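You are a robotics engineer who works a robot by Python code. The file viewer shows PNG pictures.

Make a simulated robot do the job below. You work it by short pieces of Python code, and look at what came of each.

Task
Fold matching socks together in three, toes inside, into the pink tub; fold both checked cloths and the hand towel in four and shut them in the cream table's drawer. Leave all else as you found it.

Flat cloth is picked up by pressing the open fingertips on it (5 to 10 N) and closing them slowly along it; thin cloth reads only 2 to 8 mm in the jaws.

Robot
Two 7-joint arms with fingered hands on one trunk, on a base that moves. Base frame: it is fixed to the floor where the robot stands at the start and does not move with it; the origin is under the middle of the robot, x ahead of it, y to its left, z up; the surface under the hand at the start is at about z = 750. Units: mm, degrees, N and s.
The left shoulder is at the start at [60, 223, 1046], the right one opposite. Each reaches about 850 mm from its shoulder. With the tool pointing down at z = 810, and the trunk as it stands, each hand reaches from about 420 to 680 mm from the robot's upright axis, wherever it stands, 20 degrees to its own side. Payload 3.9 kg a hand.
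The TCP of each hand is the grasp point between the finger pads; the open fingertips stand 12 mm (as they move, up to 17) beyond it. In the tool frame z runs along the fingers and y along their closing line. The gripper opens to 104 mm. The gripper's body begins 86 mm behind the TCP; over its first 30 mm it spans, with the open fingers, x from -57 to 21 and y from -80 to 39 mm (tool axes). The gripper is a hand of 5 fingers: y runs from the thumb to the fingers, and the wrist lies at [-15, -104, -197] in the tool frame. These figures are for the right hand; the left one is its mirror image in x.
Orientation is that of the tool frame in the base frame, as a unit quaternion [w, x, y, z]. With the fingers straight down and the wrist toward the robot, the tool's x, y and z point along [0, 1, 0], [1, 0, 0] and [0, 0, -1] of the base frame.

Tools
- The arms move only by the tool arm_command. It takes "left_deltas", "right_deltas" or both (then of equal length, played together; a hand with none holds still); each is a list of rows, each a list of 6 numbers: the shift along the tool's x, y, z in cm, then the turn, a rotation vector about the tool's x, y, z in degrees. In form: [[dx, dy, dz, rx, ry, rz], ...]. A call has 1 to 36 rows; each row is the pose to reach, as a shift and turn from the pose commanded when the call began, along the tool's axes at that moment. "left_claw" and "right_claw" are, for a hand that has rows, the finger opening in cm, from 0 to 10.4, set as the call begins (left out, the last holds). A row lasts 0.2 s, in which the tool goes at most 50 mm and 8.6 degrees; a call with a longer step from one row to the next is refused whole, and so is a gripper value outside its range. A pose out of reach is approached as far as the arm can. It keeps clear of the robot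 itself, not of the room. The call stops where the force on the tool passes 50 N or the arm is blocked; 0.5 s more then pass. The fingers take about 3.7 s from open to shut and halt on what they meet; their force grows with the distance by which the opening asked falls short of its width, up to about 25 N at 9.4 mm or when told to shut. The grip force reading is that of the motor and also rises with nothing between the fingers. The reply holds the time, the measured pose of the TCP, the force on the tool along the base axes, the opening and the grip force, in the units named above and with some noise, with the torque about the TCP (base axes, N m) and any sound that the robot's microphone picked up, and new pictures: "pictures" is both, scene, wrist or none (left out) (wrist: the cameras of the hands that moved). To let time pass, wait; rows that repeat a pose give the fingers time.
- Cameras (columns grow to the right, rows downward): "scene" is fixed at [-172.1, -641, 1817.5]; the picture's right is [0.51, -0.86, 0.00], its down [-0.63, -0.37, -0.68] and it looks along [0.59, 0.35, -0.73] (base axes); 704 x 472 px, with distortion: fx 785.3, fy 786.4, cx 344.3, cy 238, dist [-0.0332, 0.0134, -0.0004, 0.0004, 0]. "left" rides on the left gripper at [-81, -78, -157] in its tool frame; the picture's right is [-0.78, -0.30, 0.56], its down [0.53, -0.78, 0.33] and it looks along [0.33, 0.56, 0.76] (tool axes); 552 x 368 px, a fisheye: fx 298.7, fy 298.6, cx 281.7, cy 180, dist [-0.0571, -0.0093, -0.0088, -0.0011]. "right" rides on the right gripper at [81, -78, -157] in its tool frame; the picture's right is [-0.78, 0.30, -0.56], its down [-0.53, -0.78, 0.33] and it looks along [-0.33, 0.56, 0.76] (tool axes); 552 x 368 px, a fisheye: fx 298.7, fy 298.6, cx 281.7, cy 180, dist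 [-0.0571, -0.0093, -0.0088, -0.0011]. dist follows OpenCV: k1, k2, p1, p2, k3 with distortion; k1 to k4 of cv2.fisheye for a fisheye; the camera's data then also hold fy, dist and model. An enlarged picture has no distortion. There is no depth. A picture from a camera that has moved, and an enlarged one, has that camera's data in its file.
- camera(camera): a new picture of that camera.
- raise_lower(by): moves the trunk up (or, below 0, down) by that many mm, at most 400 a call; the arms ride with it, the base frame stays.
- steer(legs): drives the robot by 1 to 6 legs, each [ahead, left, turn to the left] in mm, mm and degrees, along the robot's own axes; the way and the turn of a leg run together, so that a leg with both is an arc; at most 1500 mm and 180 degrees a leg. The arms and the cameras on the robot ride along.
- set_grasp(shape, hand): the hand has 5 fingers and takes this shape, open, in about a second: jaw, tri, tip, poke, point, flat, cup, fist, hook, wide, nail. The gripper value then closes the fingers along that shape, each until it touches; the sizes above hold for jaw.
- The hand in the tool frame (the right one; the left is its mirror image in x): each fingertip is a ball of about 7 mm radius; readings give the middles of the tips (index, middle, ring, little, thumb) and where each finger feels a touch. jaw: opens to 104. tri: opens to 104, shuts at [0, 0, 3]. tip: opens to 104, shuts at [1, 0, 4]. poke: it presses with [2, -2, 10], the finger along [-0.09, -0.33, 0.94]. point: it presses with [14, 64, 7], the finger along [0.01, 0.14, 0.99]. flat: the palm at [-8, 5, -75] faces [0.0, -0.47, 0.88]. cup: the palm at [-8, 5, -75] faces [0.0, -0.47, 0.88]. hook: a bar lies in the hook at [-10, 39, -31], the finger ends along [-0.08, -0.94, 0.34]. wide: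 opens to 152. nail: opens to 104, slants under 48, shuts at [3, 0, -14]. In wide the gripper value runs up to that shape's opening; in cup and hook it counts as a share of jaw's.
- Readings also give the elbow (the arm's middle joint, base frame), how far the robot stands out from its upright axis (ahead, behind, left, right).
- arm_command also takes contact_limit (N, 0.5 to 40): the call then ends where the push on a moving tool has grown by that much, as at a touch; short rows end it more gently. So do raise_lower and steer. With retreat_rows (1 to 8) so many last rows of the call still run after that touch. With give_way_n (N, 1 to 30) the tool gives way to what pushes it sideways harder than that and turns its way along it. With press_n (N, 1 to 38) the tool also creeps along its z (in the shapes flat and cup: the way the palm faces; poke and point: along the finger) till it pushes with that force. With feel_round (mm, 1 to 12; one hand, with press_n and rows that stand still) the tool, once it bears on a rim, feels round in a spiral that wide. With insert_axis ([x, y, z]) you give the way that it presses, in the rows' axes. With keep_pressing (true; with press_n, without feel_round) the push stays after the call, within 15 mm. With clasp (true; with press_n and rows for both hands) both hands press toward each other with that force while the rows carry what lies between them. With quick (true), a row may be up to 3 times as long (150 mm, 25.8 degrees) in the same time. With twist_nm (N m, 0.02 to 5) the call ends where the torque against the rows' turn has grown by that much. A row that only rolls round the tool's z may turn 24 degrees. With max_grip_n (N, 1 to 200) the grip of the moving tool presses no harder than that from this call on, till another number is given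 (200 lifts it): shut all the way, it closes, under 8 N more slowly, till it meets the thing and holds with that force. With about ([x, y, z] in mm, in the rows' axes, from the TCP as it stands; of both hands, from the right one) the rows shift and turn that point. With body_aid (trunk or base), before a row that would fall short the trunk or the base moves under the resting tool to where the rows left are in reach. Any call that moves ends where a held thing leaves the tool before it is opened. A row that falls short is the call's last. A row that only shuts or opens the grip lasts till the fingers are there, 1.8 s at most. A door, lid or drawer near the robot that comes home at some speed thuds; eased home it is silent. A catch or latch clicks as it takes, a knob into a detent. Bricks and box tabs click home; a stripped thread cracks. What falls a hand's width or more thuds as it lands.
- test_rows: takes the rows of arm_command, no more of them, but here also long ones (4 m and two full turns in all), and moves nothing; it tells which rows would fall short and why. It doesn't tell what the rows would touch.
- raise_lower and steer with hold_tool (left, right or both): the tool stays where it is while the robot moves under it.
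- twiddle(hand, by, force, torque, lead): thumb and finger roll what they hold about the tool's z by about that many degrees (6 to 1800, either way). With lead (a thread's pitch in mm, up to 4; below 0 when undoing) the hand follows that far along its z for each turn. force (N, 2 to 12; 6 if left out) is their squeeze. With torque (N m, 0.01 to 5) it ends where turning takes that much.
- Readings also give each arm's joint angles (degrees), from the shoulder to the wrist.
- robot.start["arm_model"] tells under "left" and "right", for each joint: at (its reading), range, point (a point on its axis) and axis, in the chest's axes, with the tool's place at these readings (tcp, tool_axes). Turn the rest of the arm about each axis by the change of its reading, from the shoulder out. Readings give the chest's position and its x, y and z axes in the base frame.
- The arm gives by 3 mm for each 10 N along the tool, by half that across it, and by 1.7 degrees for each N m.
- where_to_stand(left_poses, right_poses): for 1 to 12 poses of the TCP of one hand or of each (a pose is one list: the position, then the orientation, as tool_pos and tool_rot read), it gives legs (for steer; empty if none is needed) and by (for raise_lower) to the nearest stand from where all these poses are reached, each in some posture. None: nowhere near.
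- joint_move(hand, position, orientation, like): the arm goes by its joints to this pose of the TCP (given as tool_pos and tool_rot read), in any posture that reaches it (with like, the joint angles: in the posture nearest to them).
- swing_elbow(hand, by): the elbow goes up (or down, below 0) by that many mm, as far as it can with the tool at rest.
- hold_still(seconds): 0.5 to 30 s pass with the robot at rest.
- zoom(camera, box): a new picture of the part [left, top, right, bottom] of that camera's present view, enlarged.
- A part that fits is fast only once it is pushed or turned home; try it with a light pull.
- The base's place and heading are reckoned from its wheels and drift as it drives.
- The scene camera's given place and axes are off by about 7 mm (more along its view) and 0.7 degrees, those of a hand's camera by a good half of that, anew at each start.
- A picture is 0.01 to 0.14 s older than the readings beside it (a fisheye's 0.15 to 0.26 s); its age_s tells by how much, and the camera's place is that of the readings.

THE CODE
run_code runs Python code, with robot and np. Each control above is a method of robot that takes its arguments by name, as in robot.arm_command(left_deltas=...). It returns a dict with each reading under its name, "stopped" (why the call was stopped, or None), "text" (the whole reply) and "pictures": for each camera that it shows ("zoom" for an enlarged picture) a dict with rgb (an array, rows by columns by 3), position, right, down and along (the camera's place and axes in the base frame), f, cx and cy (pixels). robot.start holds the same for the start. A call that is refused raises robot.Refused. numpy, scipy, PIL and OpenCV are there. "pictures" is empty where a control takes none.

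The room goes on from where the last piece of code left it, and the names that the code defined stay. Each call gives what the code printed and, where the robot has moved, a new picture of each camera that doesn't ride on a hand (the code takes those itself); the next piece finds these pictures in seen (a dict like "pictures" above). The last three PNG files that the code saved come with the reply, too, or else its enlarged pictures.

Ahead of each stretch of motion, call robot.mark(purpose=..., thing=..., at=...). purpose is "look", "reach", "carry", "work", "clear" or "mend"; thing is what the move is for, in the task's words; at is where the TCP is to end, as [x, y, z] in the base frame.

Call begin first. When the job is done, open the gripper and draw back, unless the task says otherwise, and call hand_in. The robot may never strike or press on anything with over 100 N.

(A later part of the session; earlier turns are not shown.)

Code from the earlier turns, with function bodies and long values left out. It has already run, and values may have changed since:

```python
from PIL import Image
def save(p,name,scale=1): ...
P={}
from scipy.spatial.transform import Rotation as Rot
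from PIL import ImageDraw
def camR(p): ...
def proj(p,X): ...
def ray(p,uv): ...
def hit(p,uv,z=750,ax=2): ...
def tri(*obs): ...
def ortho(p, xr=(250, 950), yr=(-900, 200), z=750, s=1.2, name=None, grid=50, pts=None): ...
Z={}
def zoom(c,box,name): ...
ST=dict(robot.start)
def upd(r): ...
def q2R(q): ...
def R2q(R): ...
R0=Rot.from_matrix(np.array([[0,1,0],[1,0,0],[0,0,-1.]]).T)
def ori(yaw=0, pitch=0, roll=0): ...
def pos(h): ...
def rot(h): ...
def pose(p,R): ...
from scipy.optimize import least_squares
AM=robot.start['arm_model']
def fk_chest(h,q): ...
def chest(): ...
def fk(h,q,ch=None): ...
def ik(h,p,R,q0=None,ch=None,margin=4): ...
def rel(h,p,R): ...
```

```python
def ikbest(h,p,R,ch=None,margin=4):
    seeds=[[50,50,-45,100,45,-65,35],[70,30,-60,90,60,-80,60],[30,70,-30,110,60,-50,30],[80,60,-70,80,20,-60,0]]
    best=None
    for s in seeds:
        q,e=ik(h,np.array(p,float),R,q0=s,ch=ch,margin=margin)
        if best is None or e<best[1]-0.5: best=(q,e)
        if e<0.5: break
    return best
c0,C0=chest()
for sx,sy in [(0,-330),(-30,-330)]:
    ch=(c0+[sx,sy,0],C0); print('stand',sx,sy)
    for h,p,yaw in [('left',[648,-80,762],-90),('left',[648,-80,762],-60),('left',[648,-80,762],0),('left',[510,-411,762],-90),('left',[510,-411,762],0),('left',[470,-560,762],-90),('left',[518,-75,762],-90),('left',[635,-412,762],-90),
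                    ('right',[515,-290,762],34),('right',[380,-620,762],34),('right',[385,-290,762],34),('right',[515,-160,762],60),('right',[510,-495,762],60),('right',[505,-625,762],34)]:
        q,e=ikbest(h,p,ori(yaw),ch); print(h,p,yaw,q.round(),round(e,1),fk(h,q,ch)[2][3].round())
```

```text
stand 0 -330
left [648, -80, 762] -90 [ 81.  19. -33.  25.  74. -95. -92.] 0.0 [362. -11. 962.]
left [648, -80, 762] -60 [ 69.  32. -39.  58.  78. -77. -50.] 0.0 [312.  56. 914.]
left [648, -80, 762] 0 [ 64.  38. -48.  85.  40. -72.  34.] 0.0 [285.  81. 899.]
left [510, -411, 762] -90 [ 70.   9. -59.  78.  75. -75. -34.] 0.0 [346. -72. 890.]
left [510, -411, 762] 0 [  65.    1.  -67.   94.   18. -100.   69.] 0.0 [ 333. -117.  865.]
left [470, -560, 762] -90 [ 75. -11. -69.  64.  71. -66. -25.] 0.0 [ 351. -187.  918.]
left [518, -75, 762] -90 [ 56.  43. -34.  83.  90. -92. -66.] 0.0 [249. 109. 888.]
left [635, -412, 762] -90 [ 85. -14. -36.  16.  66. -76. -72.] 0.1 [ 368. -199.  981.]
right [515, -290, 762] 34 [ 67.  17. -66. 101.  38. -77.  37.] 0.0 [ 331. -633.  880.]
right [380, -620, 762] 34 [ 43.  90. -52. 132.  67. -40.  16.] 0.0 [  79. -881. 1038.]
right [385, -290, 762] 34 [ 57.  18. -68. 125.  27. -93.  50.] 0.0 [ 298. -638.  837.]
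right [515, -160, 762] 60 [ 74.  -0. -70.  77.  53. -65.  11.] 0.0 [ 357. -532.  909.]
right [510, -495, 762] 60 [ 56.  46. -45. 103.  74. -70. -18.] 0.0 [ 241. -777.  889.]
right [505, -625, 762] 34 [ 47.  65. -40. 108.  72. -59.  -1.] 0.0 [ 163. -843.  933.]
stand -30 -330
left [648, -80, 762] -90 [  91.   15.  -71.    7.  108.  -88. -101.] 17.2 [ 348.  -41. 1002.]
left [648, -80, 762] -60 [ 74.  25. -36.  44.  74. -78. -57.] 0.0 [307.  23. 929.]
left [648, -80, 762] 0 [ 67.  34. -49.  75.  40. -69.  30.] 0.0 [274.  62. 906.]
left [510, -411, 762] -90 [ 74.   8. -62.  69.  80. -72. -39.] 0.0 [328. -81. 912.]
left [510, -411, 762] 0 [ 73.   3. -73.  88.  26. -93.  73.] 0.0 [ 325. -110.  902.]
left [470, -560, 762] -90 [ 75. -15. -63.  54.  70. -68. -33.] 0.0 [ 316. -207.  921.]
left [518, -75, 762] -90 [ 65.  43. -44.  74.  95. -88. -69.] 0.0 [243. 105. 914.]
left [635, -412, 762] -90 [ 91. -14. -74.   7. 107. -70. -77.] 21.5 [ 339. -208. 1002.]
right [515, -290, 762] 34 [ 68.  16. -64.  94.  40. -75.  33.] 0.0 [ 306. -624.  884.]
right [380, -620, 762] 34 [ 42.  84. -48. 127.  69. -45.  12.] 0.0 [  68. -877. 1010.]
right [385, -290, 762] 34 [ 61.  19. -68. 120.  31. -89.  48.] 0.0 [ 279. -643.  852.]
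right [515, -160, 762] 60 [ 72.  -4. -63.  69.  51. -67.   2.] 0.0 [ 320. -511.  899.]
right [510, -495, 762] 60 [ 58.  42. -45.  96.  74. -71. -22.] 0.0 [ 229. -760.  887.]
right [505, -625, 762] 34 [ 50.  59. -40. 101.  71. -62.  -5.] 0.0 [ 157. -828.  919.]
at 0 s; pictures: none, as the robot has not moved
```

```python
robot.mark(purpose="reach",thing="grey sock",at=[494,-430,1105])
r=upd(robot.steer(legs=[[10,-330,0]])); print(r['text'])
def snap(*cams,scale=2):
    out={}
    for c in cams:
        r=robot.camera(camera=c); out[c]=r['pictures'][c]; 
        if scale: save(out[c],c+'.png',scale)
    return out
P1=snap('scene','left','right')
```

```text
time_s: 3.1
left_tool_pos: [503.6, -427.7, 1105.1]
left_tool_rot: [-0.001, 0.709, 0.705, 0.0]
left_wrist_force: [0.1, 0.1, 0.3]
left_torque: [0.0, 0.03, 0.0]
left_grip_width: 103.7
left_grip_force: 0.2
left_shape: jaw
left_fingertips: [[-6.2, 57.9, 2.6], [10.9, 58.8, 4.1], [28.6, 59.6, -0.2], [43.8, 56.9, -18.7], [0.2, -58.5, 2.1]]
left_joint angles: [130.9, 0.6, -80.5, 77.5, 82.0, -97.9, 76.0]
left_elbow: [350.0, -123.0, 1217.0]
right_tool_pos: [356.7, -793.8, 1076.5]
right_tool_rot: [-0.001, 0.708, 0.706, 0.001]
right_wrist_force: [-0.1, 0.0, 0.1]
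right_torque: [-0.01, 0.0, 0.0]
right_grip_width: 103.7
right_grip_force: 0.1
right_shape: jaw
right_fingertips: [[6.2, 58.0, 2.6], [-10.8, 58.7, 4.3], [-28.4, 59.1, 0.4], [-42.9, 57.1, -19.4], [-0.3, -59.5, 2.1]]
right_joint angles: [55.1, 119.4, -18.4, 111.3, 115.1, -72.2, 10.3]
right_elbow: [-30.0, -839.0, 1169.0]
trunk travel left (down, up): [-171.0, 221.0]
robot x, y, heading: [11.1, -326.9, -0.3]
stands out: [570.0, 430.0, 280.0, 580.0]
chest position: [30.6, -330.3, 1052.3]
chest axes: [[0.9848, -0.0051, -0.1735], [0.0056, 1.0, 0.0022], [0.1735, -0.0031, 0.9848]]
at 3 s; pictures: scene, scene.png, left.png, right.png
```

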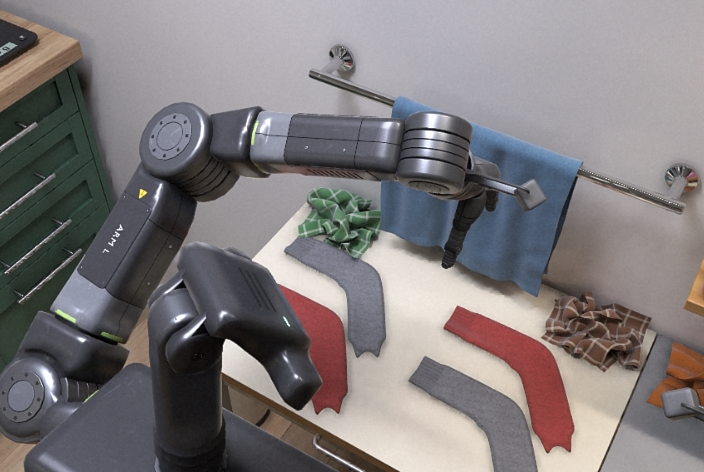

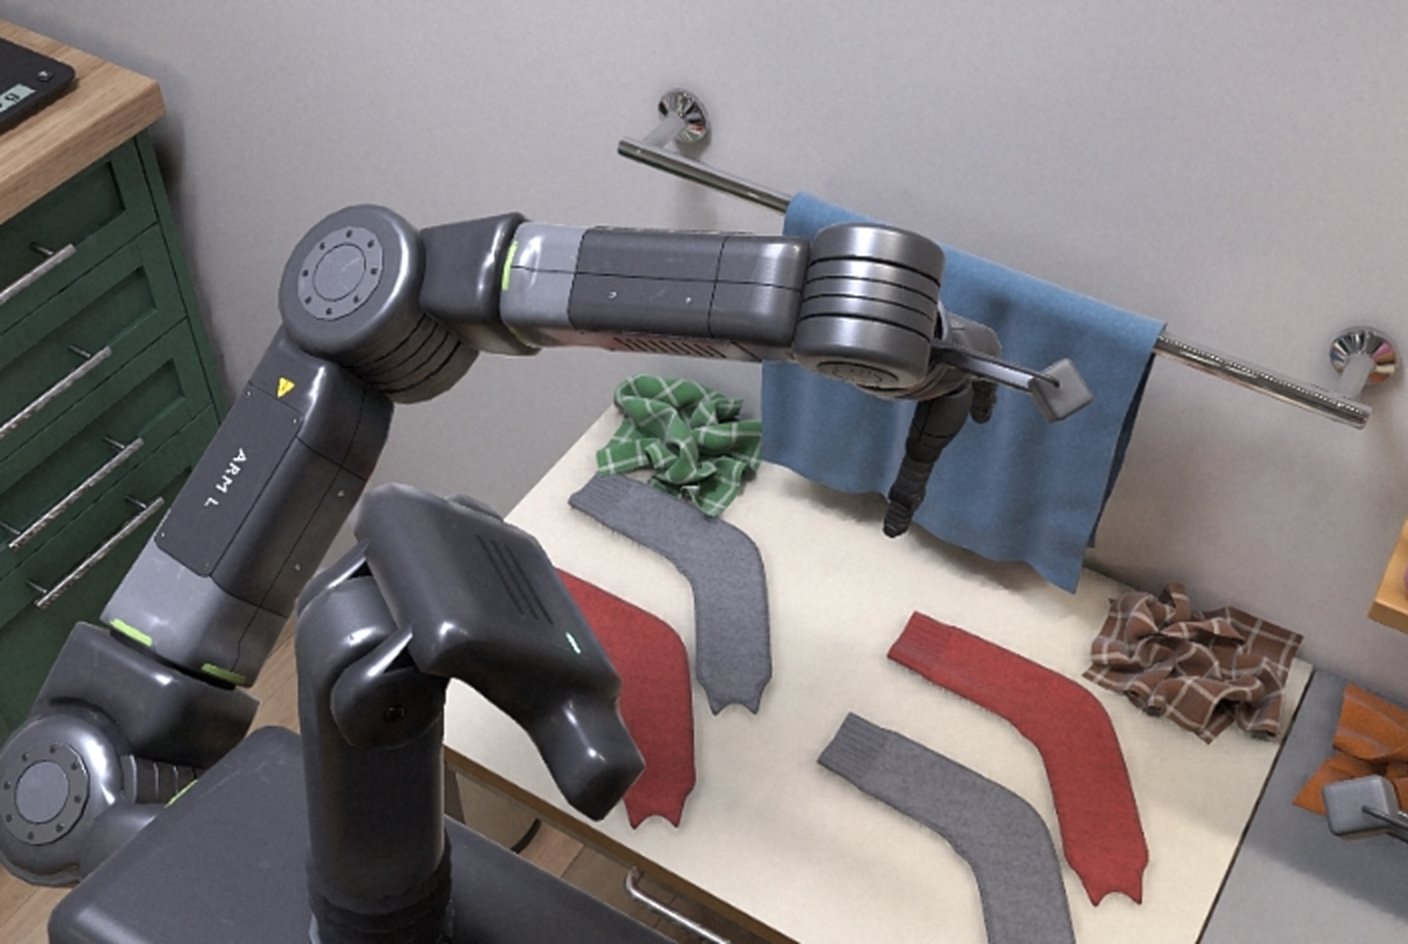

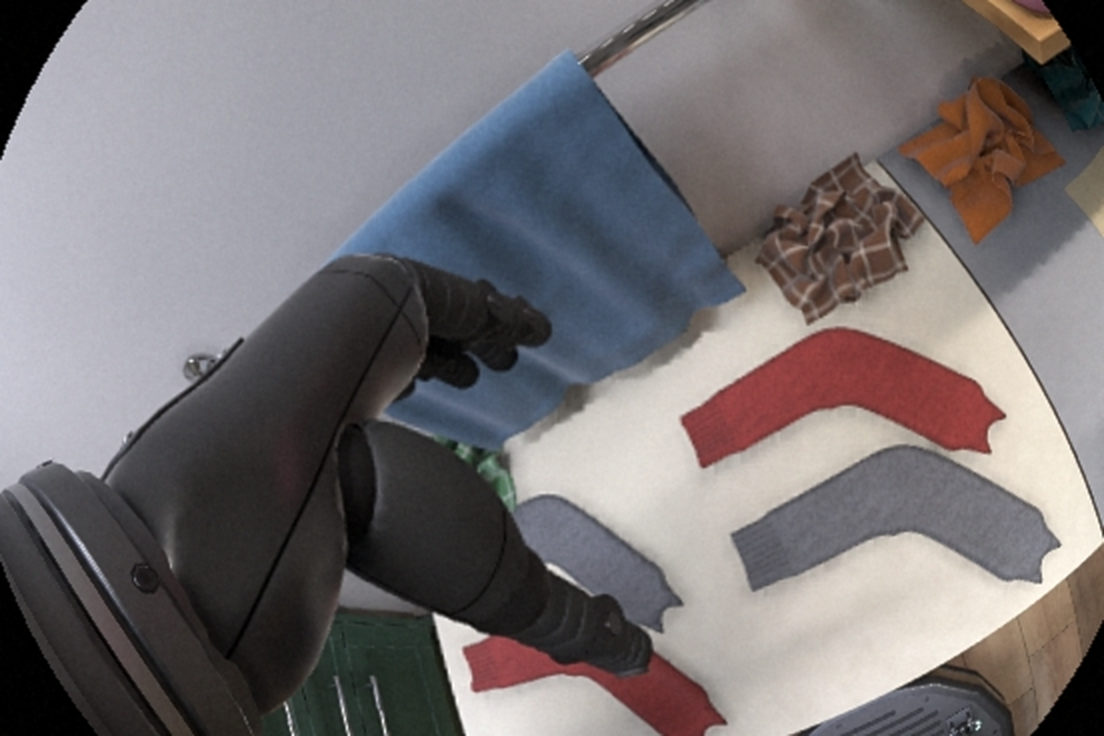

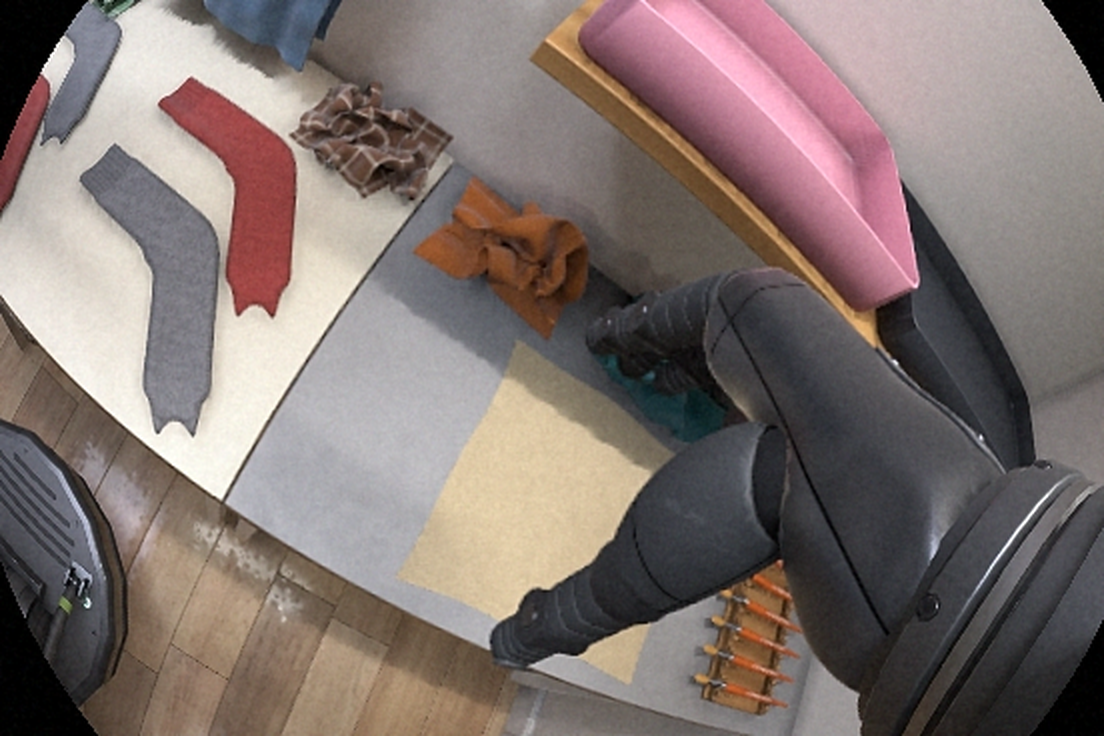

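```python
def attach(p,h,st):  # remember the tool pose with the picture
    p['hand']=h; p['tp']=np.array(st[h+'_tool_pos'],float); p['tR']=q2R(st[h+'_tool_rot']); return p
for h in['left','right']: attach(P[h],h,robot.start); attach(P1[h],h,ST)
OBS=[]
def ob(p,cam,stand,d):
    for k,uv in d.items(): OBS.append((p,cam,stand,k,(np.array(uv)+.5)/2-.5))
ob(P['scene'],'scene',None,dict(r1n=(485,593),r1f=(520,552),r1a=(635,829),r1b=(677,828),g1n=(569,501),g1a=(714,715),g1b=(756,714),r2n=(886,656),r2f=(917,611),r2a=(1094,907),r2b=(1140,904),g2n=(817,764),g2f=(851,712),FL=(347,689),BR=(1311,664),xrl=(622,148),xrr=(1366,415),xtBR=(1076,593),xsh=(1369,602)))
ob(P['left'],'left',0,dict(r1n=(750,574),r1f=(727,519),r1a=(1038,561),r1b=(1056,523),g1n=(699,447),g1a=(982,438),g1b=(999,401),r2n=(988,266),r2f=(955,223),g2n=(1057,375),g2f=(1029,323),FL=(757,728),xrl=(421,183),xtBR=(991,114)))
ob(P['right'],'right',0,dict(r1n=(91,169),r1f=(125,136),r1a=(172,420),r1b=(209,420),g1n=(172,95),g1a=(248,307),g1b=(283,308),r2n=(399,264),r2f=(424,228),r2a=(544,500),r2b=(573,497),g2n=(334,360),g2f=(365,315),g2a=(496,619),xrr=(858,203),xtBR=(553,239)))
ob(P1['left'],'left',1,dict(r2n=(702,468),r2f=(681,418),r2a=(990,453),r2b=(1006,415),g2n=(753,591),g2f=(732,534),g2a=(1040,582),g2b=(1060,545),g1a=(662,632),g1b=(683,604),r1n=(474,692),r1f=(463,648),r1b=(726,724),BR=(876,161),xtBR=(746,291)))
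ob(P1['right'],'right',1,dict(r2n=(158,103),r2f=(190,77),r2a=(238,316),r2b=(273,317),g2n=(80,179),g2f=(116,144),g2a=(157,434),g2b=(193,436),BR=(452,157),xtBR=(301,71)))
CAL={c:np.zeros(6) for c in['scene','left','right']}
def corr(p,cam,cal=None,odo=None):
    c=(cal or CAL)[cam]; R=camR(p); q=dict(p)
    R2=Rot.from_rotvec(np.radians(c[3:])).as_matrix()@R; o=p['position']+c[:3]@R
    if odo is not None:
        T=Rot.from_euler('z',odo[2],degrees=True).as_matrix(); cc=np.array([0,-330,0]); o=T@(o-cc)+cc+[odo[0],odo[1],0]; R2=R2@T.T
    q['position']=o; q['right'],q['down'],q['along']=R2; return q
def bundle(OBS,known={},zt=None,verbose=True):
    keys=sorted({o[3] for o in OBS if o[3] not in known})
    X0=[]
    for k in keys:
        oo=[(o[0],o[4]) for o in OBS if o[3]==k]
        X0.append(tri(*oo)[0] if k[0]=='x' and len(oo)>1 else hit(oo[0][0],oo[0][1],750))
    def un(v): return dict(scene=v[:6],left=v[6:12],right=v[12:18]),v[18:21],v[21],v[22:].reshape(-1,3)
    def f(v,sp=False):
        cal,odo,z,X=un(v); res=[]; cache={}
        for p,cam,st,k,uv in OBS:
            if id(p) not in cache: cache[id(p)]=corr(p,cam,cal,odo if st==0 else None)
            x=known[k] if k in known else X[keys.index(k)]
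            res.append((proj(cache[id(p)],x)-uv)/(1.5 if k[0] in'xk' else 0.6))
        if sp: return res
        pr=[cal['scene']/[6,6,9,.6,.6,.6],cal['left']/[3,3,4,.35,.35,.35],cal['right']/[3,3,4,.35,.35,.35],odo/[3,3,.3],[(z-750)/5 if zt is None else (z-zt)/.5]]
        pl=[(X[i,2]-z-(0 if k[0] in'FB' else 3))/1. for i,k in enumerate(keys) if k[0]!='x']
        return np.concatenate(res+pr+[pl])
    s=least_squares(f,np.r_[np.zeros(21),750,np.ravel(X0)],loss='soft_l1',x_scale='jac')
    cal,odo,z,X=un(s.x)
    if verbose:
        print({k:v.round(2) for k,v in cal.items()},odo.round(2),z)
        for o,r in zip(OBS,f(s.x,True)):
            if np.hypot(*r)>2.2: print('out',o[1],o[2],o[3],r.round(1))
    return cal,odo,z,dict(zip(keys,X))
def toolpt(st,h,v): return np.array(st[h+'_tool_pos'])+q2R(st[h+'_tool_rot']).apply(v)
KN={'kth1':toolpt(ST,'left',ST['left_fingertips'][4])}
print(proj(P['scene'],KN['kth1'])*2,proj(P['scene'],toolpt(robot.start,'left',ST['left_fingertips'][4]))*2)
for h in['left','right']: print(proj(P1[h],[toolpt(ST,h,t) for t in ST[h+'_fingertips']]).round(1)*2)
cal,odo,zt,X=bundle(OBS)
for k,v in X.items(): print(k,v.round(1))
zoom('right',[280,130,380,230],'z1')
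```

```text
[898.06202606 509.76152744] [452.02898736 335.78768312]
[[539.6 327.8]
 [507.2 352.2]
 [466.6 371.4]
 [407.8 382.4]
 [633.2 639.8]]
[[588.2 327.2]
 [619.6 351.8]
 [659.2 371.6]
 [719.2 379.2]
 [495.  640.6]]
{'scene': array([ 3.26, -8.82, -2.32,  0.12, -0.15, -0.22]), 'left': array([ 8.02, -0.8 ,  1.5 ,  0.11, -0.28,  0.31]), 'right': array([-3.09, -0.57, -5.13,  0.14,  0.03,  0.21])} [ 0.95  2.05 -0.02] 751.5675419213388
out right 0 g1a [-0.2 -2.3]
BR [ 774.9 -701.1  751.9]
FL [347.9 -11.5 751.3]
g1a [ 477.5 -290.5  753.6]
g1b [ 494.9 -319.8  754.2]
g1n [613.7 -59.8 754.7]
g2a [ 343.2 -615.1  754.5]
g2b [ 359.8 -643.8  754.6]
g2f [ 534. -387.  755.]
g2n [ 478.7 -384.2  754.7]
r1a [ 354.1 -289.4  754.3]
r1b [ 371.9 -317.2  754.4]
r1f [540.1 -56.2 754.7]
r1n [486.2 -55.4 755.3]
r2a [ 469.9 -620.3  754.1]
r2b [ 488.3 -649.2  754.7]
r2f [ 656.6 -388.8  754.8]
r2n [ 601.7 -387.1  754.9]
xrl [ 740.8  -49.  1063.5]
xrr [ 718.3 -660.3 1074.3]
xsh [1457.3 -776.3  138.8]
xtBR [ 710.1 -505.8  795.4]
at 3 s; pictures: z1.png
```

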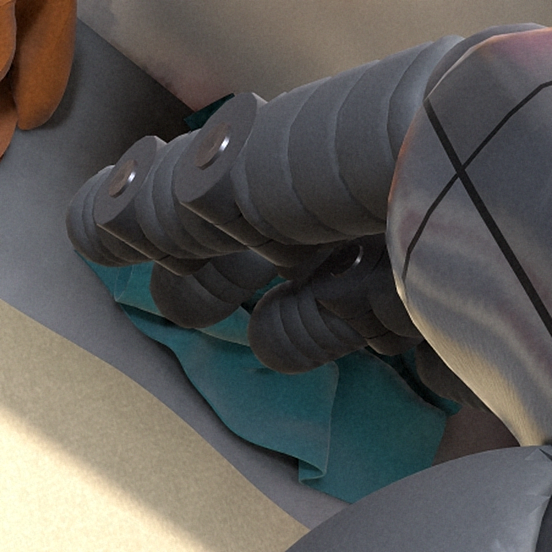

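```python
CAL=cal
def drawtips(p,cam,h,name):
    I=Image.fromarray(np.asarray(p['rgb']).astype('uint8')); D=ImageDraw.Draw(I)
    for q,col in[(p,(255,0,0)),(corr(p,cam),(0,255,0))]:
        for t in ST[h+'_fingertips']:
            x=toolpt(ST,h,t); u=proj(q,x); rr=7*q['f']/((x-q['position'])@q['along'])
            D.ellipse([u[0]-rr,u[1]-rr,u[0]+rr,u[1]+rr],outline=col)
    return I
ims=[]
ims.append(drawtips(zoom('right',[280,130,380,230],'z1'),'right','right',''))
ims.append(drawtips(zoom('right',[210,270,305,365],'z2'),'right','right',''))
ims.append(drawtips(zoom('left',[190,125,290,225],'z3'),'left','left',''))
ims.append(drawtips(zoom('left',[260,270,355,365],'z4'),'left','left',''))
ims.append(drawtips(zoom('scene',[410,180,520,290],'z5'),'scene','left',''))
def sheet(ims,name,cols=3):
    ims=[i if isinstance(i,Image.Image) else Image.fromarray(np.asarray(i).astype('uint8')) for i in ims]
    w=max(i.width for i in ims); h=max(i.height for i in ims); n=len(ims); cols=min(cols,n)
    S=Image.new('RGB',(w*cols,h*((n+cols-1)//cols)))
    for k,i in enumerate(ims): S.paste(i,((k%cols)*w,(k//cols)*h))
    S.save(name)
import os
for i in range(1,6): os.remove(f'z{i}.png')
sheet(ims,'sheet.png')
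```

```text
at 3 s; pictures: none, as the robot has not moved
```

View /workdir/runs/start0/sheet.png

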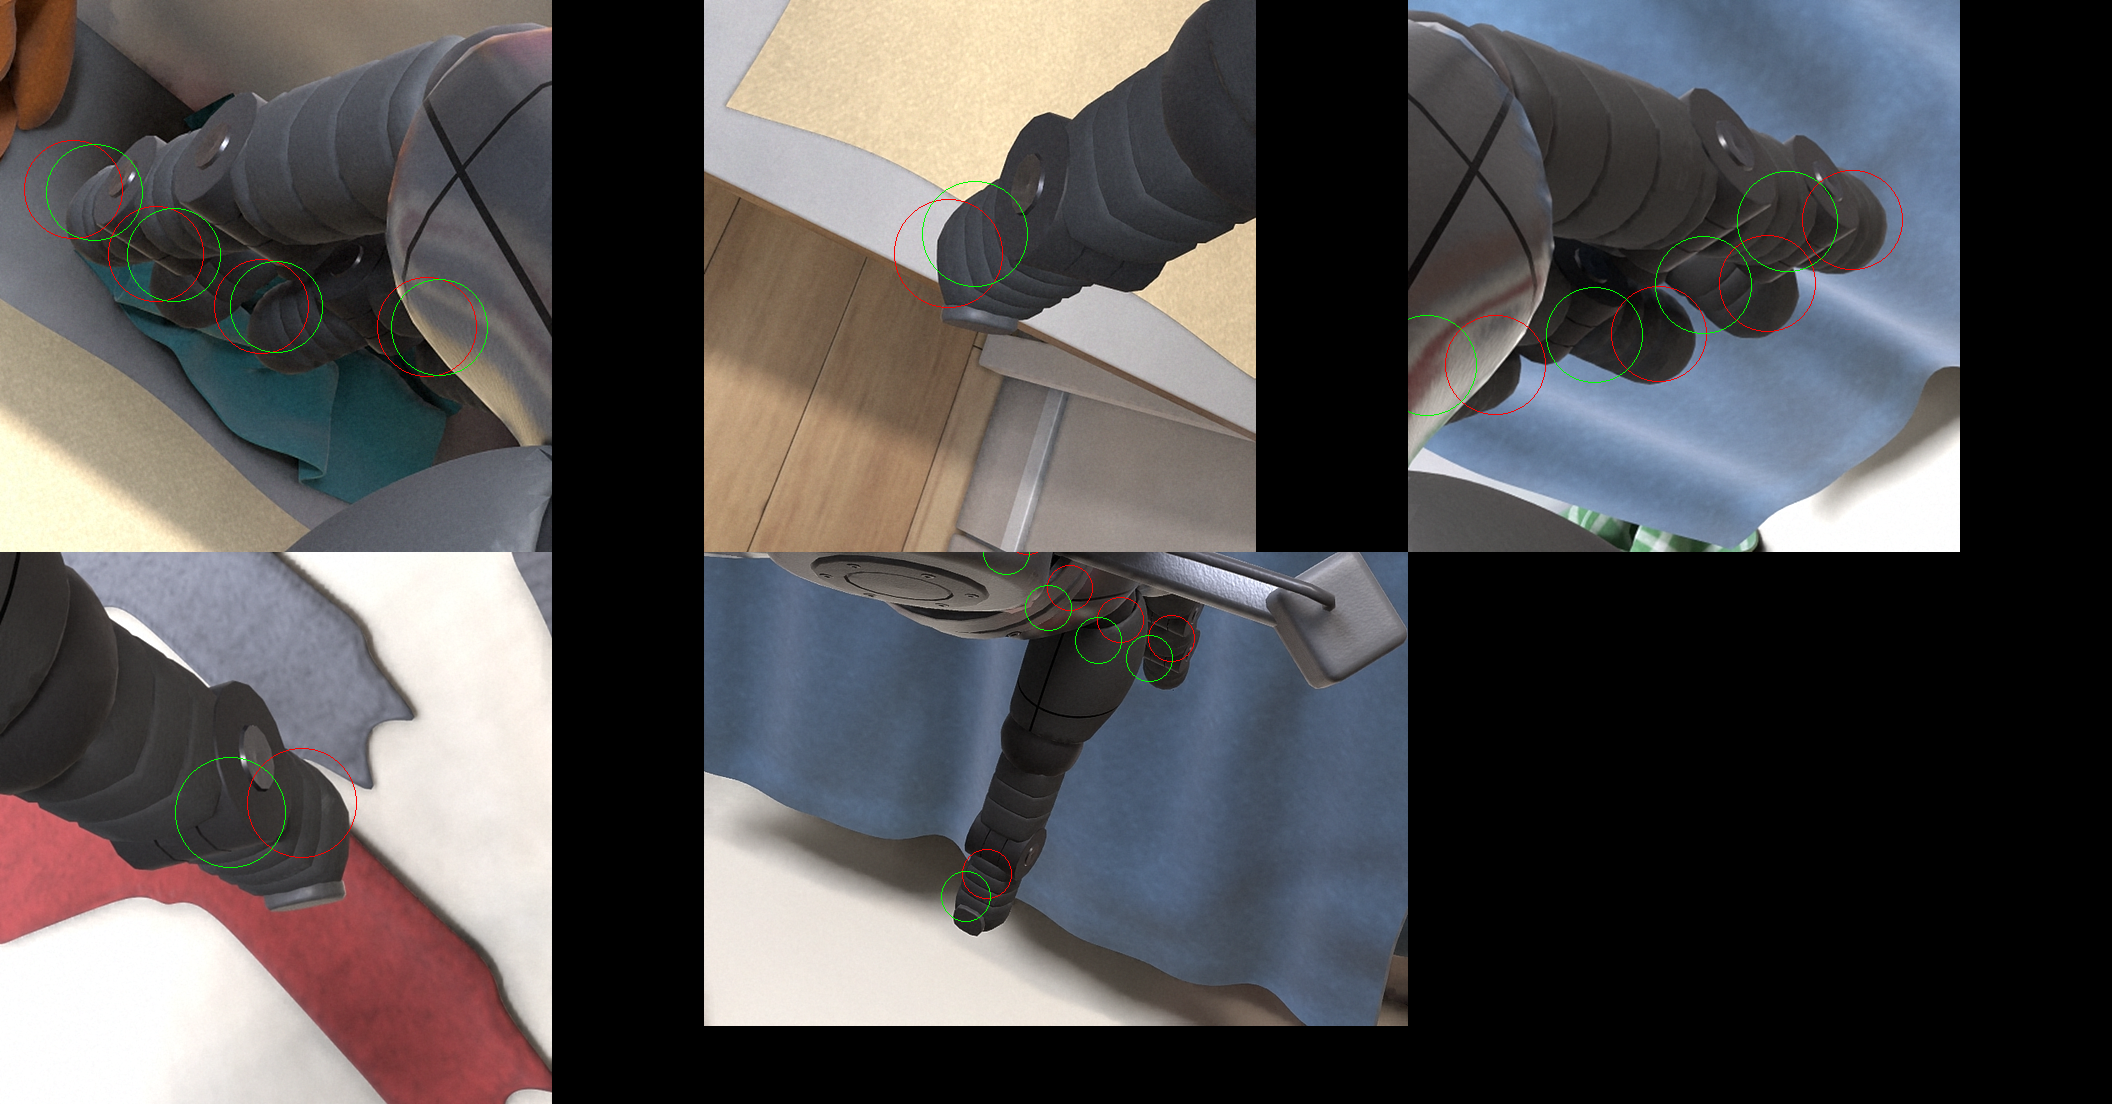

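```python
KN={}
def obtip(pz,cam,h,uvs,tag):
    pf=P1[cam]
    for i,uv in uvs.items():
        k=f'k{tag}{i}'; KN[k]=toolpt(ST,h,ST[h+'_fingertips'][i])
        d=ray(pz,uv)[0]; OBS.append((pf,cam,1,k,proj(pf,pf['position']+d*200)))
obtip(Z['z1'],'right','right',{0:(107,222),1:(193,285),2:(293,330)},'r')
obtip(Z['z3'],'left','left',{0:(435,230),1:(347,295),2:(244,340)},'l')
obtip(Z['z5'],'scene','left',{0:(463,112),4:(275,355)},'s')
import inspect
_ls=least_squares
def least_squares(*a,**k):
    k.pop('loss',None); return _ls(*a,**k)
OBS=[o for o in OBS if o[3] not in('xsh',)]
cal,odo,zt,X=bundle(OBS,KN); CAL=cal
for k,v in X.items(): print(k,v.round(1))
for c in P1: ortho(corr(P1[c],c),name='o_'+c+'.png',xr=(300,820),yr=(-750,0),z=zt+3,s=1.6)
```

```text
{'scene': array([ 0.71, -7.09, -4.2 , -0.19, -0.05, -0.18]), 'left': array([ 0.19, -2.12,  3.48,  0.27, -0.36,  0.28]), 'right': array([-5.33, -4.01, -6.72, -0.04,  0.04,  0.13])} [0.84 3.36 0.  ] 751.477529533789
out right 0 g1a [-0.2 -2.3]
BR [ 779.4 -695.6  752. ]
FL [350.2  -2.8 751.1]
g1a [ 480.7 -283.3  753.3]
g1b [ 498.1 -312.8  754.1]
g1n [617.5 -51.2 754.7]
g2a [ 345.8 -609.5  754.3]
g2b [ 362.4 -638.6  754.6]
g2f [ 537.4 -380.3  755.1]
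g2n [ 481.7 -377.6  754.6]
r1a [ 356.6 -282.5  753.9]
r1b [ 374.4 -310.5  754.4]
r1f [543.5 -47.6 754.7]
r1n [489.1 -47.  755.3]
r2a [ 473.1 -614.7  753.9]
r2b [ 491.5 -643.7  754.5]
r2f [ 660.7 -381.9  754.8]
r2n [ 605.5 -380.3  754.9]
xrl [ 743.7  -41.3 1066.1]
xrr [ 721.7 -655.4 1075.2]
xtBR [ 714.6 -499.4  795.2]
at 3 s; pictures: o_scene.png, o_left.png, o_right.png
```

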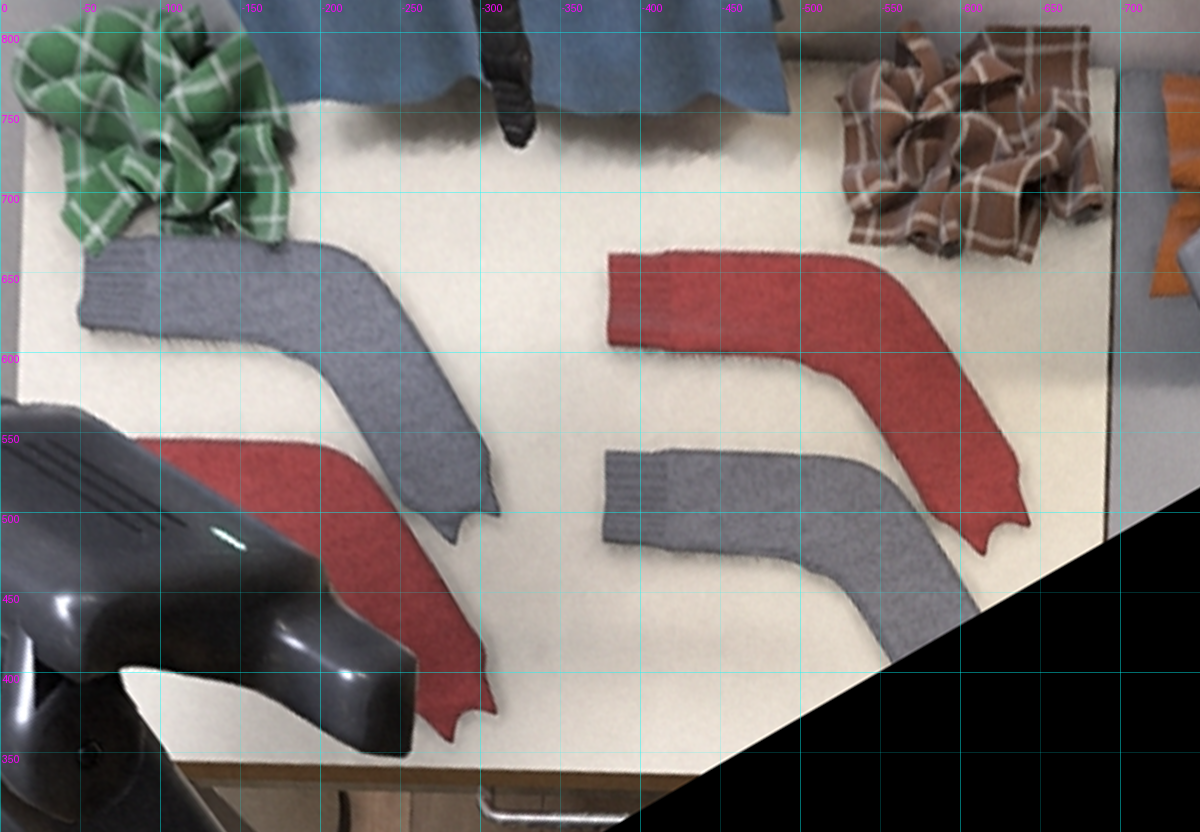

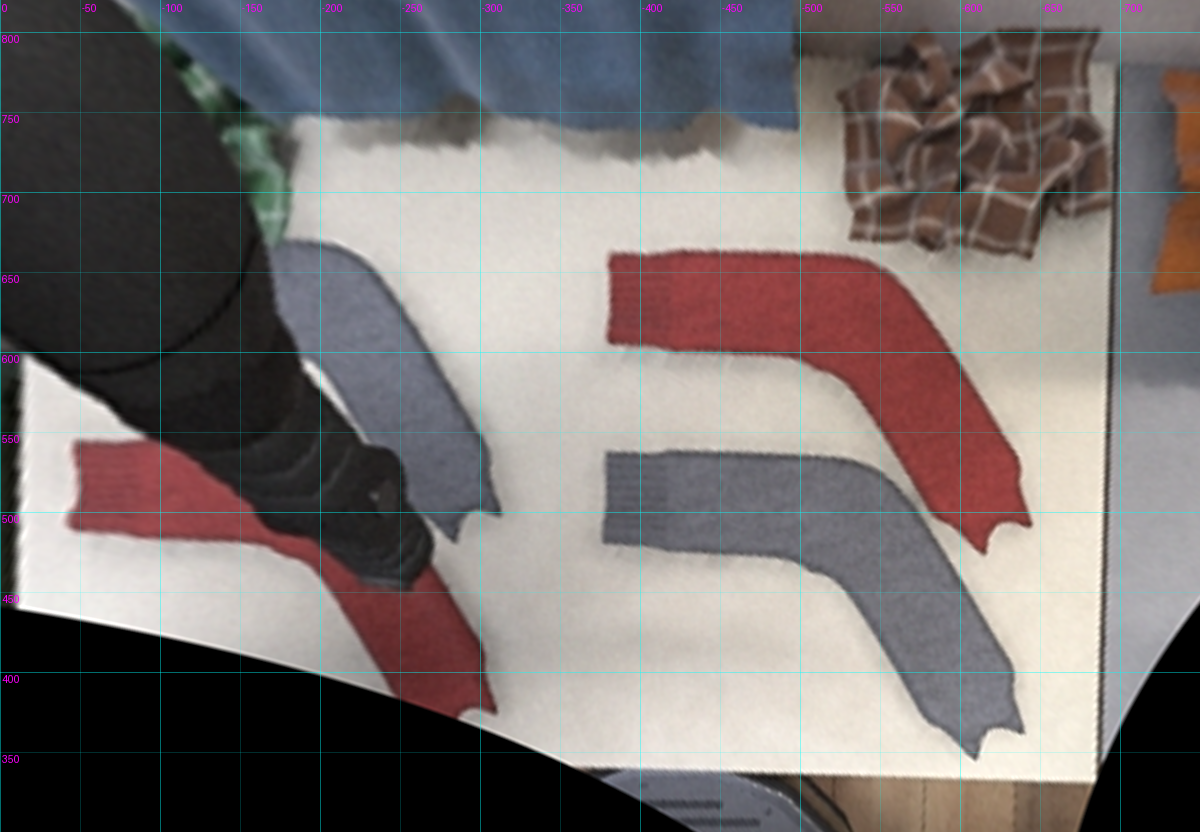

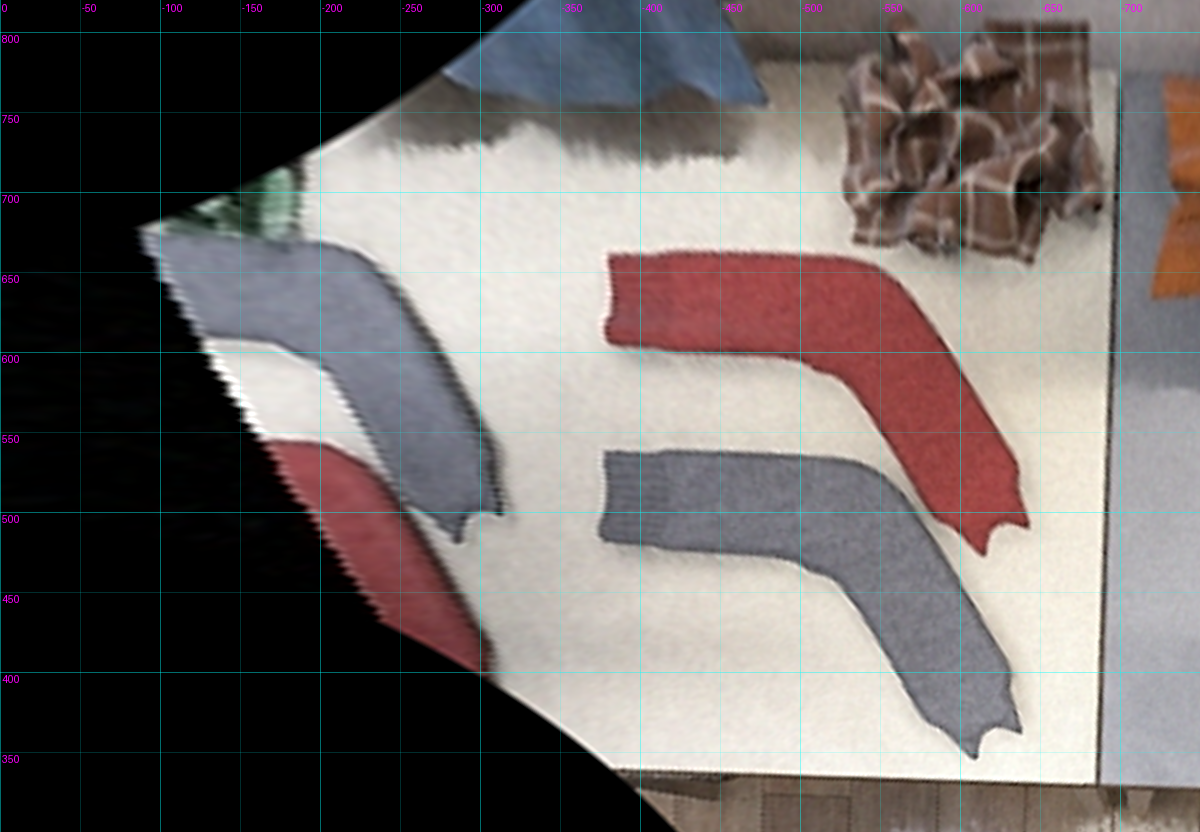

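```python
from scipy.interpolate import PchipInterpolator
from scipy.spatial.transform import RotationSpline, Slerp
ZT=751.5
def plan(way,vmax=38,wmax=7.0,minrows=2,ease=True):
    """way: {hand:[(p,R),...]} equal lengths; returns rows and absolute poses"""
    hs=list(way); n=len(way[hs[0]])
    Pp={h:np.array([pos(h)]+[np.array(w[0],float) for w in way[h]]) for h in hs}
    Rr={h:Rot.concatenate([rot(h)]+[w[1] for w in way[h]]) for h in hs}
    seg=np.array([max(max(np.linalg.norm(Pp[h][i+1]-Pp[h][i])/vmax,np.degrees((Rr[h][i].inv()*Rr[h][i+1]).magnitude())/wmax) for h in hs) for i in range(n)])
    seg=np.maximum(seg,0.05); t=np.r_[0,np.cumsum(seg)]
    fp={h:PchipInterpolator(t,Pp[h]) for h in hs}; fr={h:Slerp(t,Rr[h]) for h in hs}
    N=max(minrows,int(np.ceil(t[-1]+(2 if ease else 0))))
    while True:
        v=np.ones(N)
        if ease and N>=5: v[[0,-1]]=.35; v[[1,-2]]=.75
        tt=np.clip(np.cumsum(v)/v.sum()*t[-1],0,t[-1]); ok=True; out={}; ab={}
        for h in hs:
            pp=fp[h](tt); rr=fr[h](tt); p2=np.r_[[pos(h)],pp]; r2=Rot.concatenate([rot(h),rr])
            if np.linalg.norm(np.diff(p2,axis=0),axis=1).max()>min(48,vmax*1.3) or np.degrees((r2[:-1].inv()*r2[1:]).magnitude()).max()>8.2: ok=False
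            out[h]=[rel(h,pp[i],rr[i]) for i in range(N)]; ab[h]=[(pp[i],rr[i]) for i in range(N)]
        if ok: return out,ab
        N+=1
def brief(r=None):
    if r is not None and r.get('stopped'): print('STOPPED:',r['stopped'])
    for h in['left','right']:
        e=(rot(h)*R0.inv()).as_euler('ZYX',degrees=True)
        print(h,pos(h),'yaw/pitch/roll',np.array([e[0],-e[1],e[2]]).round(1),'F',ST[h+'_wrist_force'],'w',ST[h+'_grip_width'],'g',ST[h+'_grip_force'],'elb',ST[h+'_elbow'])
    if r is not None:
        known=('time_s','left_t','right_t','left_w','right_w','left_g','right_g','left_s','right_s','left_fingertips','right_fingertips','left_j','right_j','left_e','right_e','trunk','robot x','stands','chest')
        for l in r['text'].split('\n'):
            if not l.startswith(known): print('  >',l)
def check(left=None,right=None,**k):
    way={h:w for h,w in(('left',left),('right',right)) if w}
    rows,ab=plan(way,**k); n=len(list(rows.values())[0])
    idx=np.unique(np.linspace(0,n-1,min(n,36)).round().astype(int))
    t=robot.test_rows(**{h+'_deltas':[rows[h][i] for i in idx] for h in rows})
    print(n,'rows:',' | '.join(l[:400] for l in t['text'].split('\n') if 'fingertips at' not in l))
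    return 'fall short' not in t['text']
def go(left=None,right=None,lc=None,rc=None,vmax=38,wmax=7.0,minrows=2,ease=True,hold=0,quiet=False,**kw):
    way={h:w for h,w in(('left',left),('right',right)) if w}
    rows,ab=plan(way,vmax,wmax,minrows,ease)
    for h in ab: ab[h]+= [ab[h][-1]]*hold
    n=len(list(ab.values())[0]); parts=np.array_split(np.arange(n),int(np.ceil(n/36)))
    for part in parts:
        a={h+'_deltas':[rel(h,*ab[h][i]) for i in part] for h in ab}
        if lc is not None: a['left_claw']=lc
        if rc is not None: a['right_claw']=rc
        r=upd(robot.arm_command(**a,**kw))
        if r['stopped']: break
    if not quiet or r['stopped']: brief(r)
    return r
def still(hands,n=1,lc=None,rc=None,quiet=False,**kw):
    a={h+'_deltas':[[0]*6]*n for h in hands}
    if lc is not None: a['left_claw']=lc
    if rc is not None: a['right_claw']=rc
    r=upd(robot.arm_command(**a,**kw))
    if not quiet or r['stopped']: brief(r)
    return r
def cam(c): return corr(robot.camera(camera=c)['pictures'][c],c)
def zc(c,box): return corr(robot.zoom(camera=c,box=[int(b) for b in box])['pictures']['zoom'],c)
def zat(c,X,half=60):
    p=robot.camera(camera=c)['pictures'][c]; u=proj(corr(p,c),np.array(X,float)); H,W=p['rgb'].shape[:2]
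    hw=half*(1.49 if c=='scene' else 1); hw=min(hw,W/2); hh=min(half,H/2)
    cx=np.clip(u[0],hw,W-hw); cy=np.clip(u[1],hh,H-hh)
    return zc(c,[cx-hw,cy-hh,cx+hw,cy+hh])
_n=[0]
def show(ims,cols=3):
    _n[0]+=1; sheet([i['rgb'] if isinstance(i,dict) else i for i in ims],f'v{_n[0]}.png',cols)
def omap(p,xr,yr,z=ZT+3,s=2,grid=50,pts=None):
    ortho(p,xr,yr,z,s,name='/tmp/_o.png',grid=grid,pts=pts); return Image.open('/tmp/_o.png').copy()
print('shelf corner',tri((corr(P['scene'],'scene'),(1369/2,602/2)),(corr(P1['right'],'right'),(531/2,58/2)),(corr(P1['left'],'left'),(1040/2,44/2))))
gL=np.array([637,-86.]); gR=np.array([526,-273.])
wl=[([560,-200,960],ori(-50)),([*gL,800],ori(-85))]
wr=[([440,-480,930],ori(20)),([*gR,800],ori(32))]
if check(wl,wr):
    robot.mark(purpose="reach",thing="grey sock",at=[*gL,770])
    go(wl,wr,lc=4.0,rc=4.0)
    print(ST['left_fingertips'],ST['right_fingertips'],ST['left_joint angles'],ST['right_joint angles'])
    a,b=cam('left'),cam('right'); show([a,b,omap(a,(450,720),(-350,0),s=1.6),omap(b,(450,720),(-350,0),s=1.6)],2)
```

```text
shelf corner (array([ 557.2, -700. , 1071.3]), [4.4, 6.6, 4.2])
19 rows: every row is in reach
left [636.1 -86.  801. ] yaw/pitch/roll [-85.    0.3  -0. ] F [0.0, 0.1, -0.1] w 41.3 g 0.0 elb [341.0, 73.0, 992.0]
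right [ 525.7 -272.9  801.2] yaw/pitch/roll [31.7  0.1 -0.1] F [-0.1, -0.1, 0.1] w 40.0 g 0.1 elb [364.0, -624.0, 922.0]
  > left joints allow a turn about the tool's z of: [20.0, -210.0]
  > right joints allow a turn about the tool's z of: [140.0, -140.0]
[[-6.0, 27.1, 3.9], [11.8, 27.4, 3.8], [27.4, 28.0, 0.5], [41.7, 29.9, -12.1], [-0.1, -27.2, 1.9]] [[6.2, 27.1, 3.3], [-10.1, 27.4, 4.2], [-27.0, 28.7, -0.1], [-43.0, 29.8, -11.6], [0.1, -28.2, 2.4]] [87.3, 36.6, -71.0, 52.2, 110.5, -80.6, -73.2] [76.1, 15.7, -70.2, 101.3, 42.6, -79.9, 45.1]
at 9 s; pictures: scene, _o.png, v1.png
```

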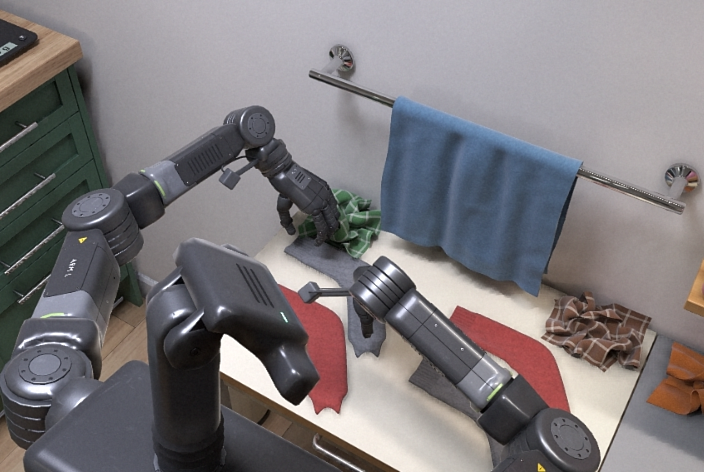

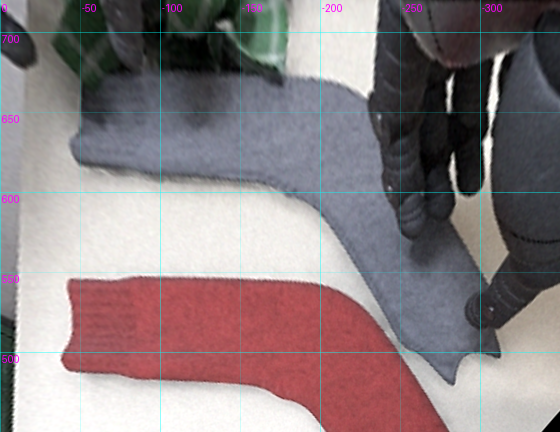

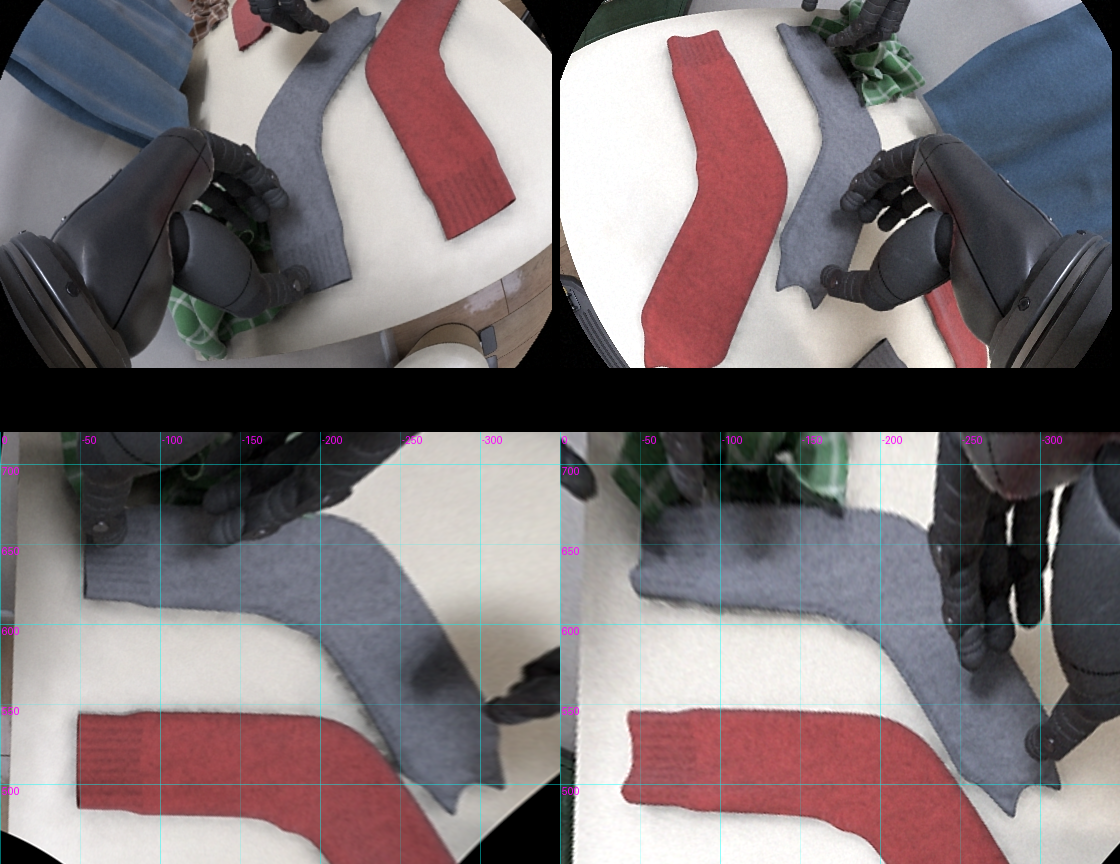

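```python
def omap(p,xr,yr,z=ZT+3,s=2,grid=50,pts=None):
    im=ortho(p,xr,yr,z,s); H,W=im.shape[:2]
    I=Image.fromarray(im); D=ImageDraw.Draw(I,'RGBA')
    if grid:
        for x in range(int(np.ceil(xr[0]/grid)*grid),int(xr[1])+1,grid):
            r=(xr[1]-x)*s; D.line([(0,r),(W,r)],fill=(0,255,255,110 if x%100==0 else 55)); D.text((2,r+1),str(x),fill=(255,0,255,255))
        for y in range(int(np.ceil(yr[0]/grid)*grid),int(yr[1])+1,grid):
            c=(yr[1]-y)*s; D.line([(c,0),(c,H)],fill=(0,255,255,110 if y%100==0 else 55)); D.text((c+2,2),str(y),fill=(255,0,255,255))
    for q in (pts if pts is not None else []):
        c=(yr[1]-q[1])*s; r=(xr[1]-q[0])*s; D.ellipse([c-4,r-4,c+4,r+4],outline=(255,255,0,255))
    return I
gL=np.array([637,-87.])
go([([*gL,775],ori(-85))],[([*gR,775],ori(32))],vmax=15)
r=still(['left','right'],3,press_n=6)
print(r['text'])
```

```text
left [636.9 -86.4 774.8] yaw/pitch/roll [-85.   -0.2   0.1] F [-0.1, -0.2, 0.2] w 41.3 g 0.0 elb [341.0, 69.0, 980.0]
right [ 526.3 -272.5  774.4] yaw/pitch/roll [32.2  0.  -0.3] F [0.1, 0.1, 0.2] w 40.0 g 0.1 elb [357.0, -625.0, 909.0]
  > left joints allow a turn about the tool's z of: [20.0, -210.0]
  > right joints allow a turn about the tool's z of: [140.0, -140.0]
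left [636.7 -86.4 767.4] yaw/pitch/roll [-85.   -0.2   0.1] F [-0.3, -0.1, 0.0] w 41.3 g 0.0 elb [341.0, 68.0, 977.0]
right [ 526.3 -273.2  767.2] yaw/pitch/roll [32.1  0.  -0.3] F [0.0, 0.3, 0.1] w 40.0 g 0.1 elb [355.0, -626.0, 905.0]
  > left_mean force: [-0.07, -0.01, 0.15]
  > right_mean force: [0.03, 0.16, 0.14]
  > left joints allow a turn about the tool's z of: [20.0, -210.0]
  > right joints allow a turn about the tool's z of: [140.0, -130.0]
time_s: 11.8
left_tool_pos: [636.7, -86.4, 767.4]
left_tool_rot: [-0.002, 0.999, 0.044, 0.001]
left_wrist_force: [-0.3, -0.1, 0.0]
left_mean force: [-0.07, -0.01, 0.15]
left_torque: [0.0, -0.03, 0.02]
left_grip_width: 41.3
left_grip_force: 0.0
left_shape: jaw
left_fingertips: [[-6.0, 27.1, 3.9], [11.8, 27.4, 3.8], [27.4, 28.0, 0.5], [41.7, 29.9, -12.1], [-0.1, -27.2, 1.9]]
left_joint angles: [84.2, 35.5, -70.8, 50.6, 109.2, -78.4, -75.5]
left_elbow: [341.0, 68.0, 977.0]
right_tool_pos: [526.3, -273.2, 767.2]
right_tool_rot: [0.002, 0.484, 0.875, -0.001]
right_wrist_force: [0.0, 0.3, 0.1]
right_mean force: [0.03, 0.16, 0.14]
right_torque: [-0.06, 0.01, -0.02]
right_grip_width: 40.0
right_grip_force: 0.1
right_shape: jaw
right_fingertips: [[6.2, 27.1, 3.3], [-10.1, 27.4, 4.2], [-27.0, 28.7, -0.1], [-43.0, 29.8, -11.6], [0.1, -28.2, 2.4]]
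right_joint angles: [72.8, 16.1, -71.9, 99.9, 39.6, -76.3, 44.3]
right_elbow: [355.0, -626.0, 905.0]
left joints allow a turn about the tool's z of: [20.0, -210.0]
right joints allow a turn about the tool's z of: [140.0, -130.0]
trunk travel left (down, up): [-171.0, 221.0]
robot x, y, heading: [11.1, -326.9, -0.3]
stands out: [690.0, 420.0, 470.0, 360.0]
chest position: [33.1, -326.8, 1051.9]
chest axes: [[0.9844, -0.0057, -0.1761], [0.0056, 1.0, -0.0011], [0.1761, 0.0001, 0.9844]]
at 12 s; pictures: scene
```

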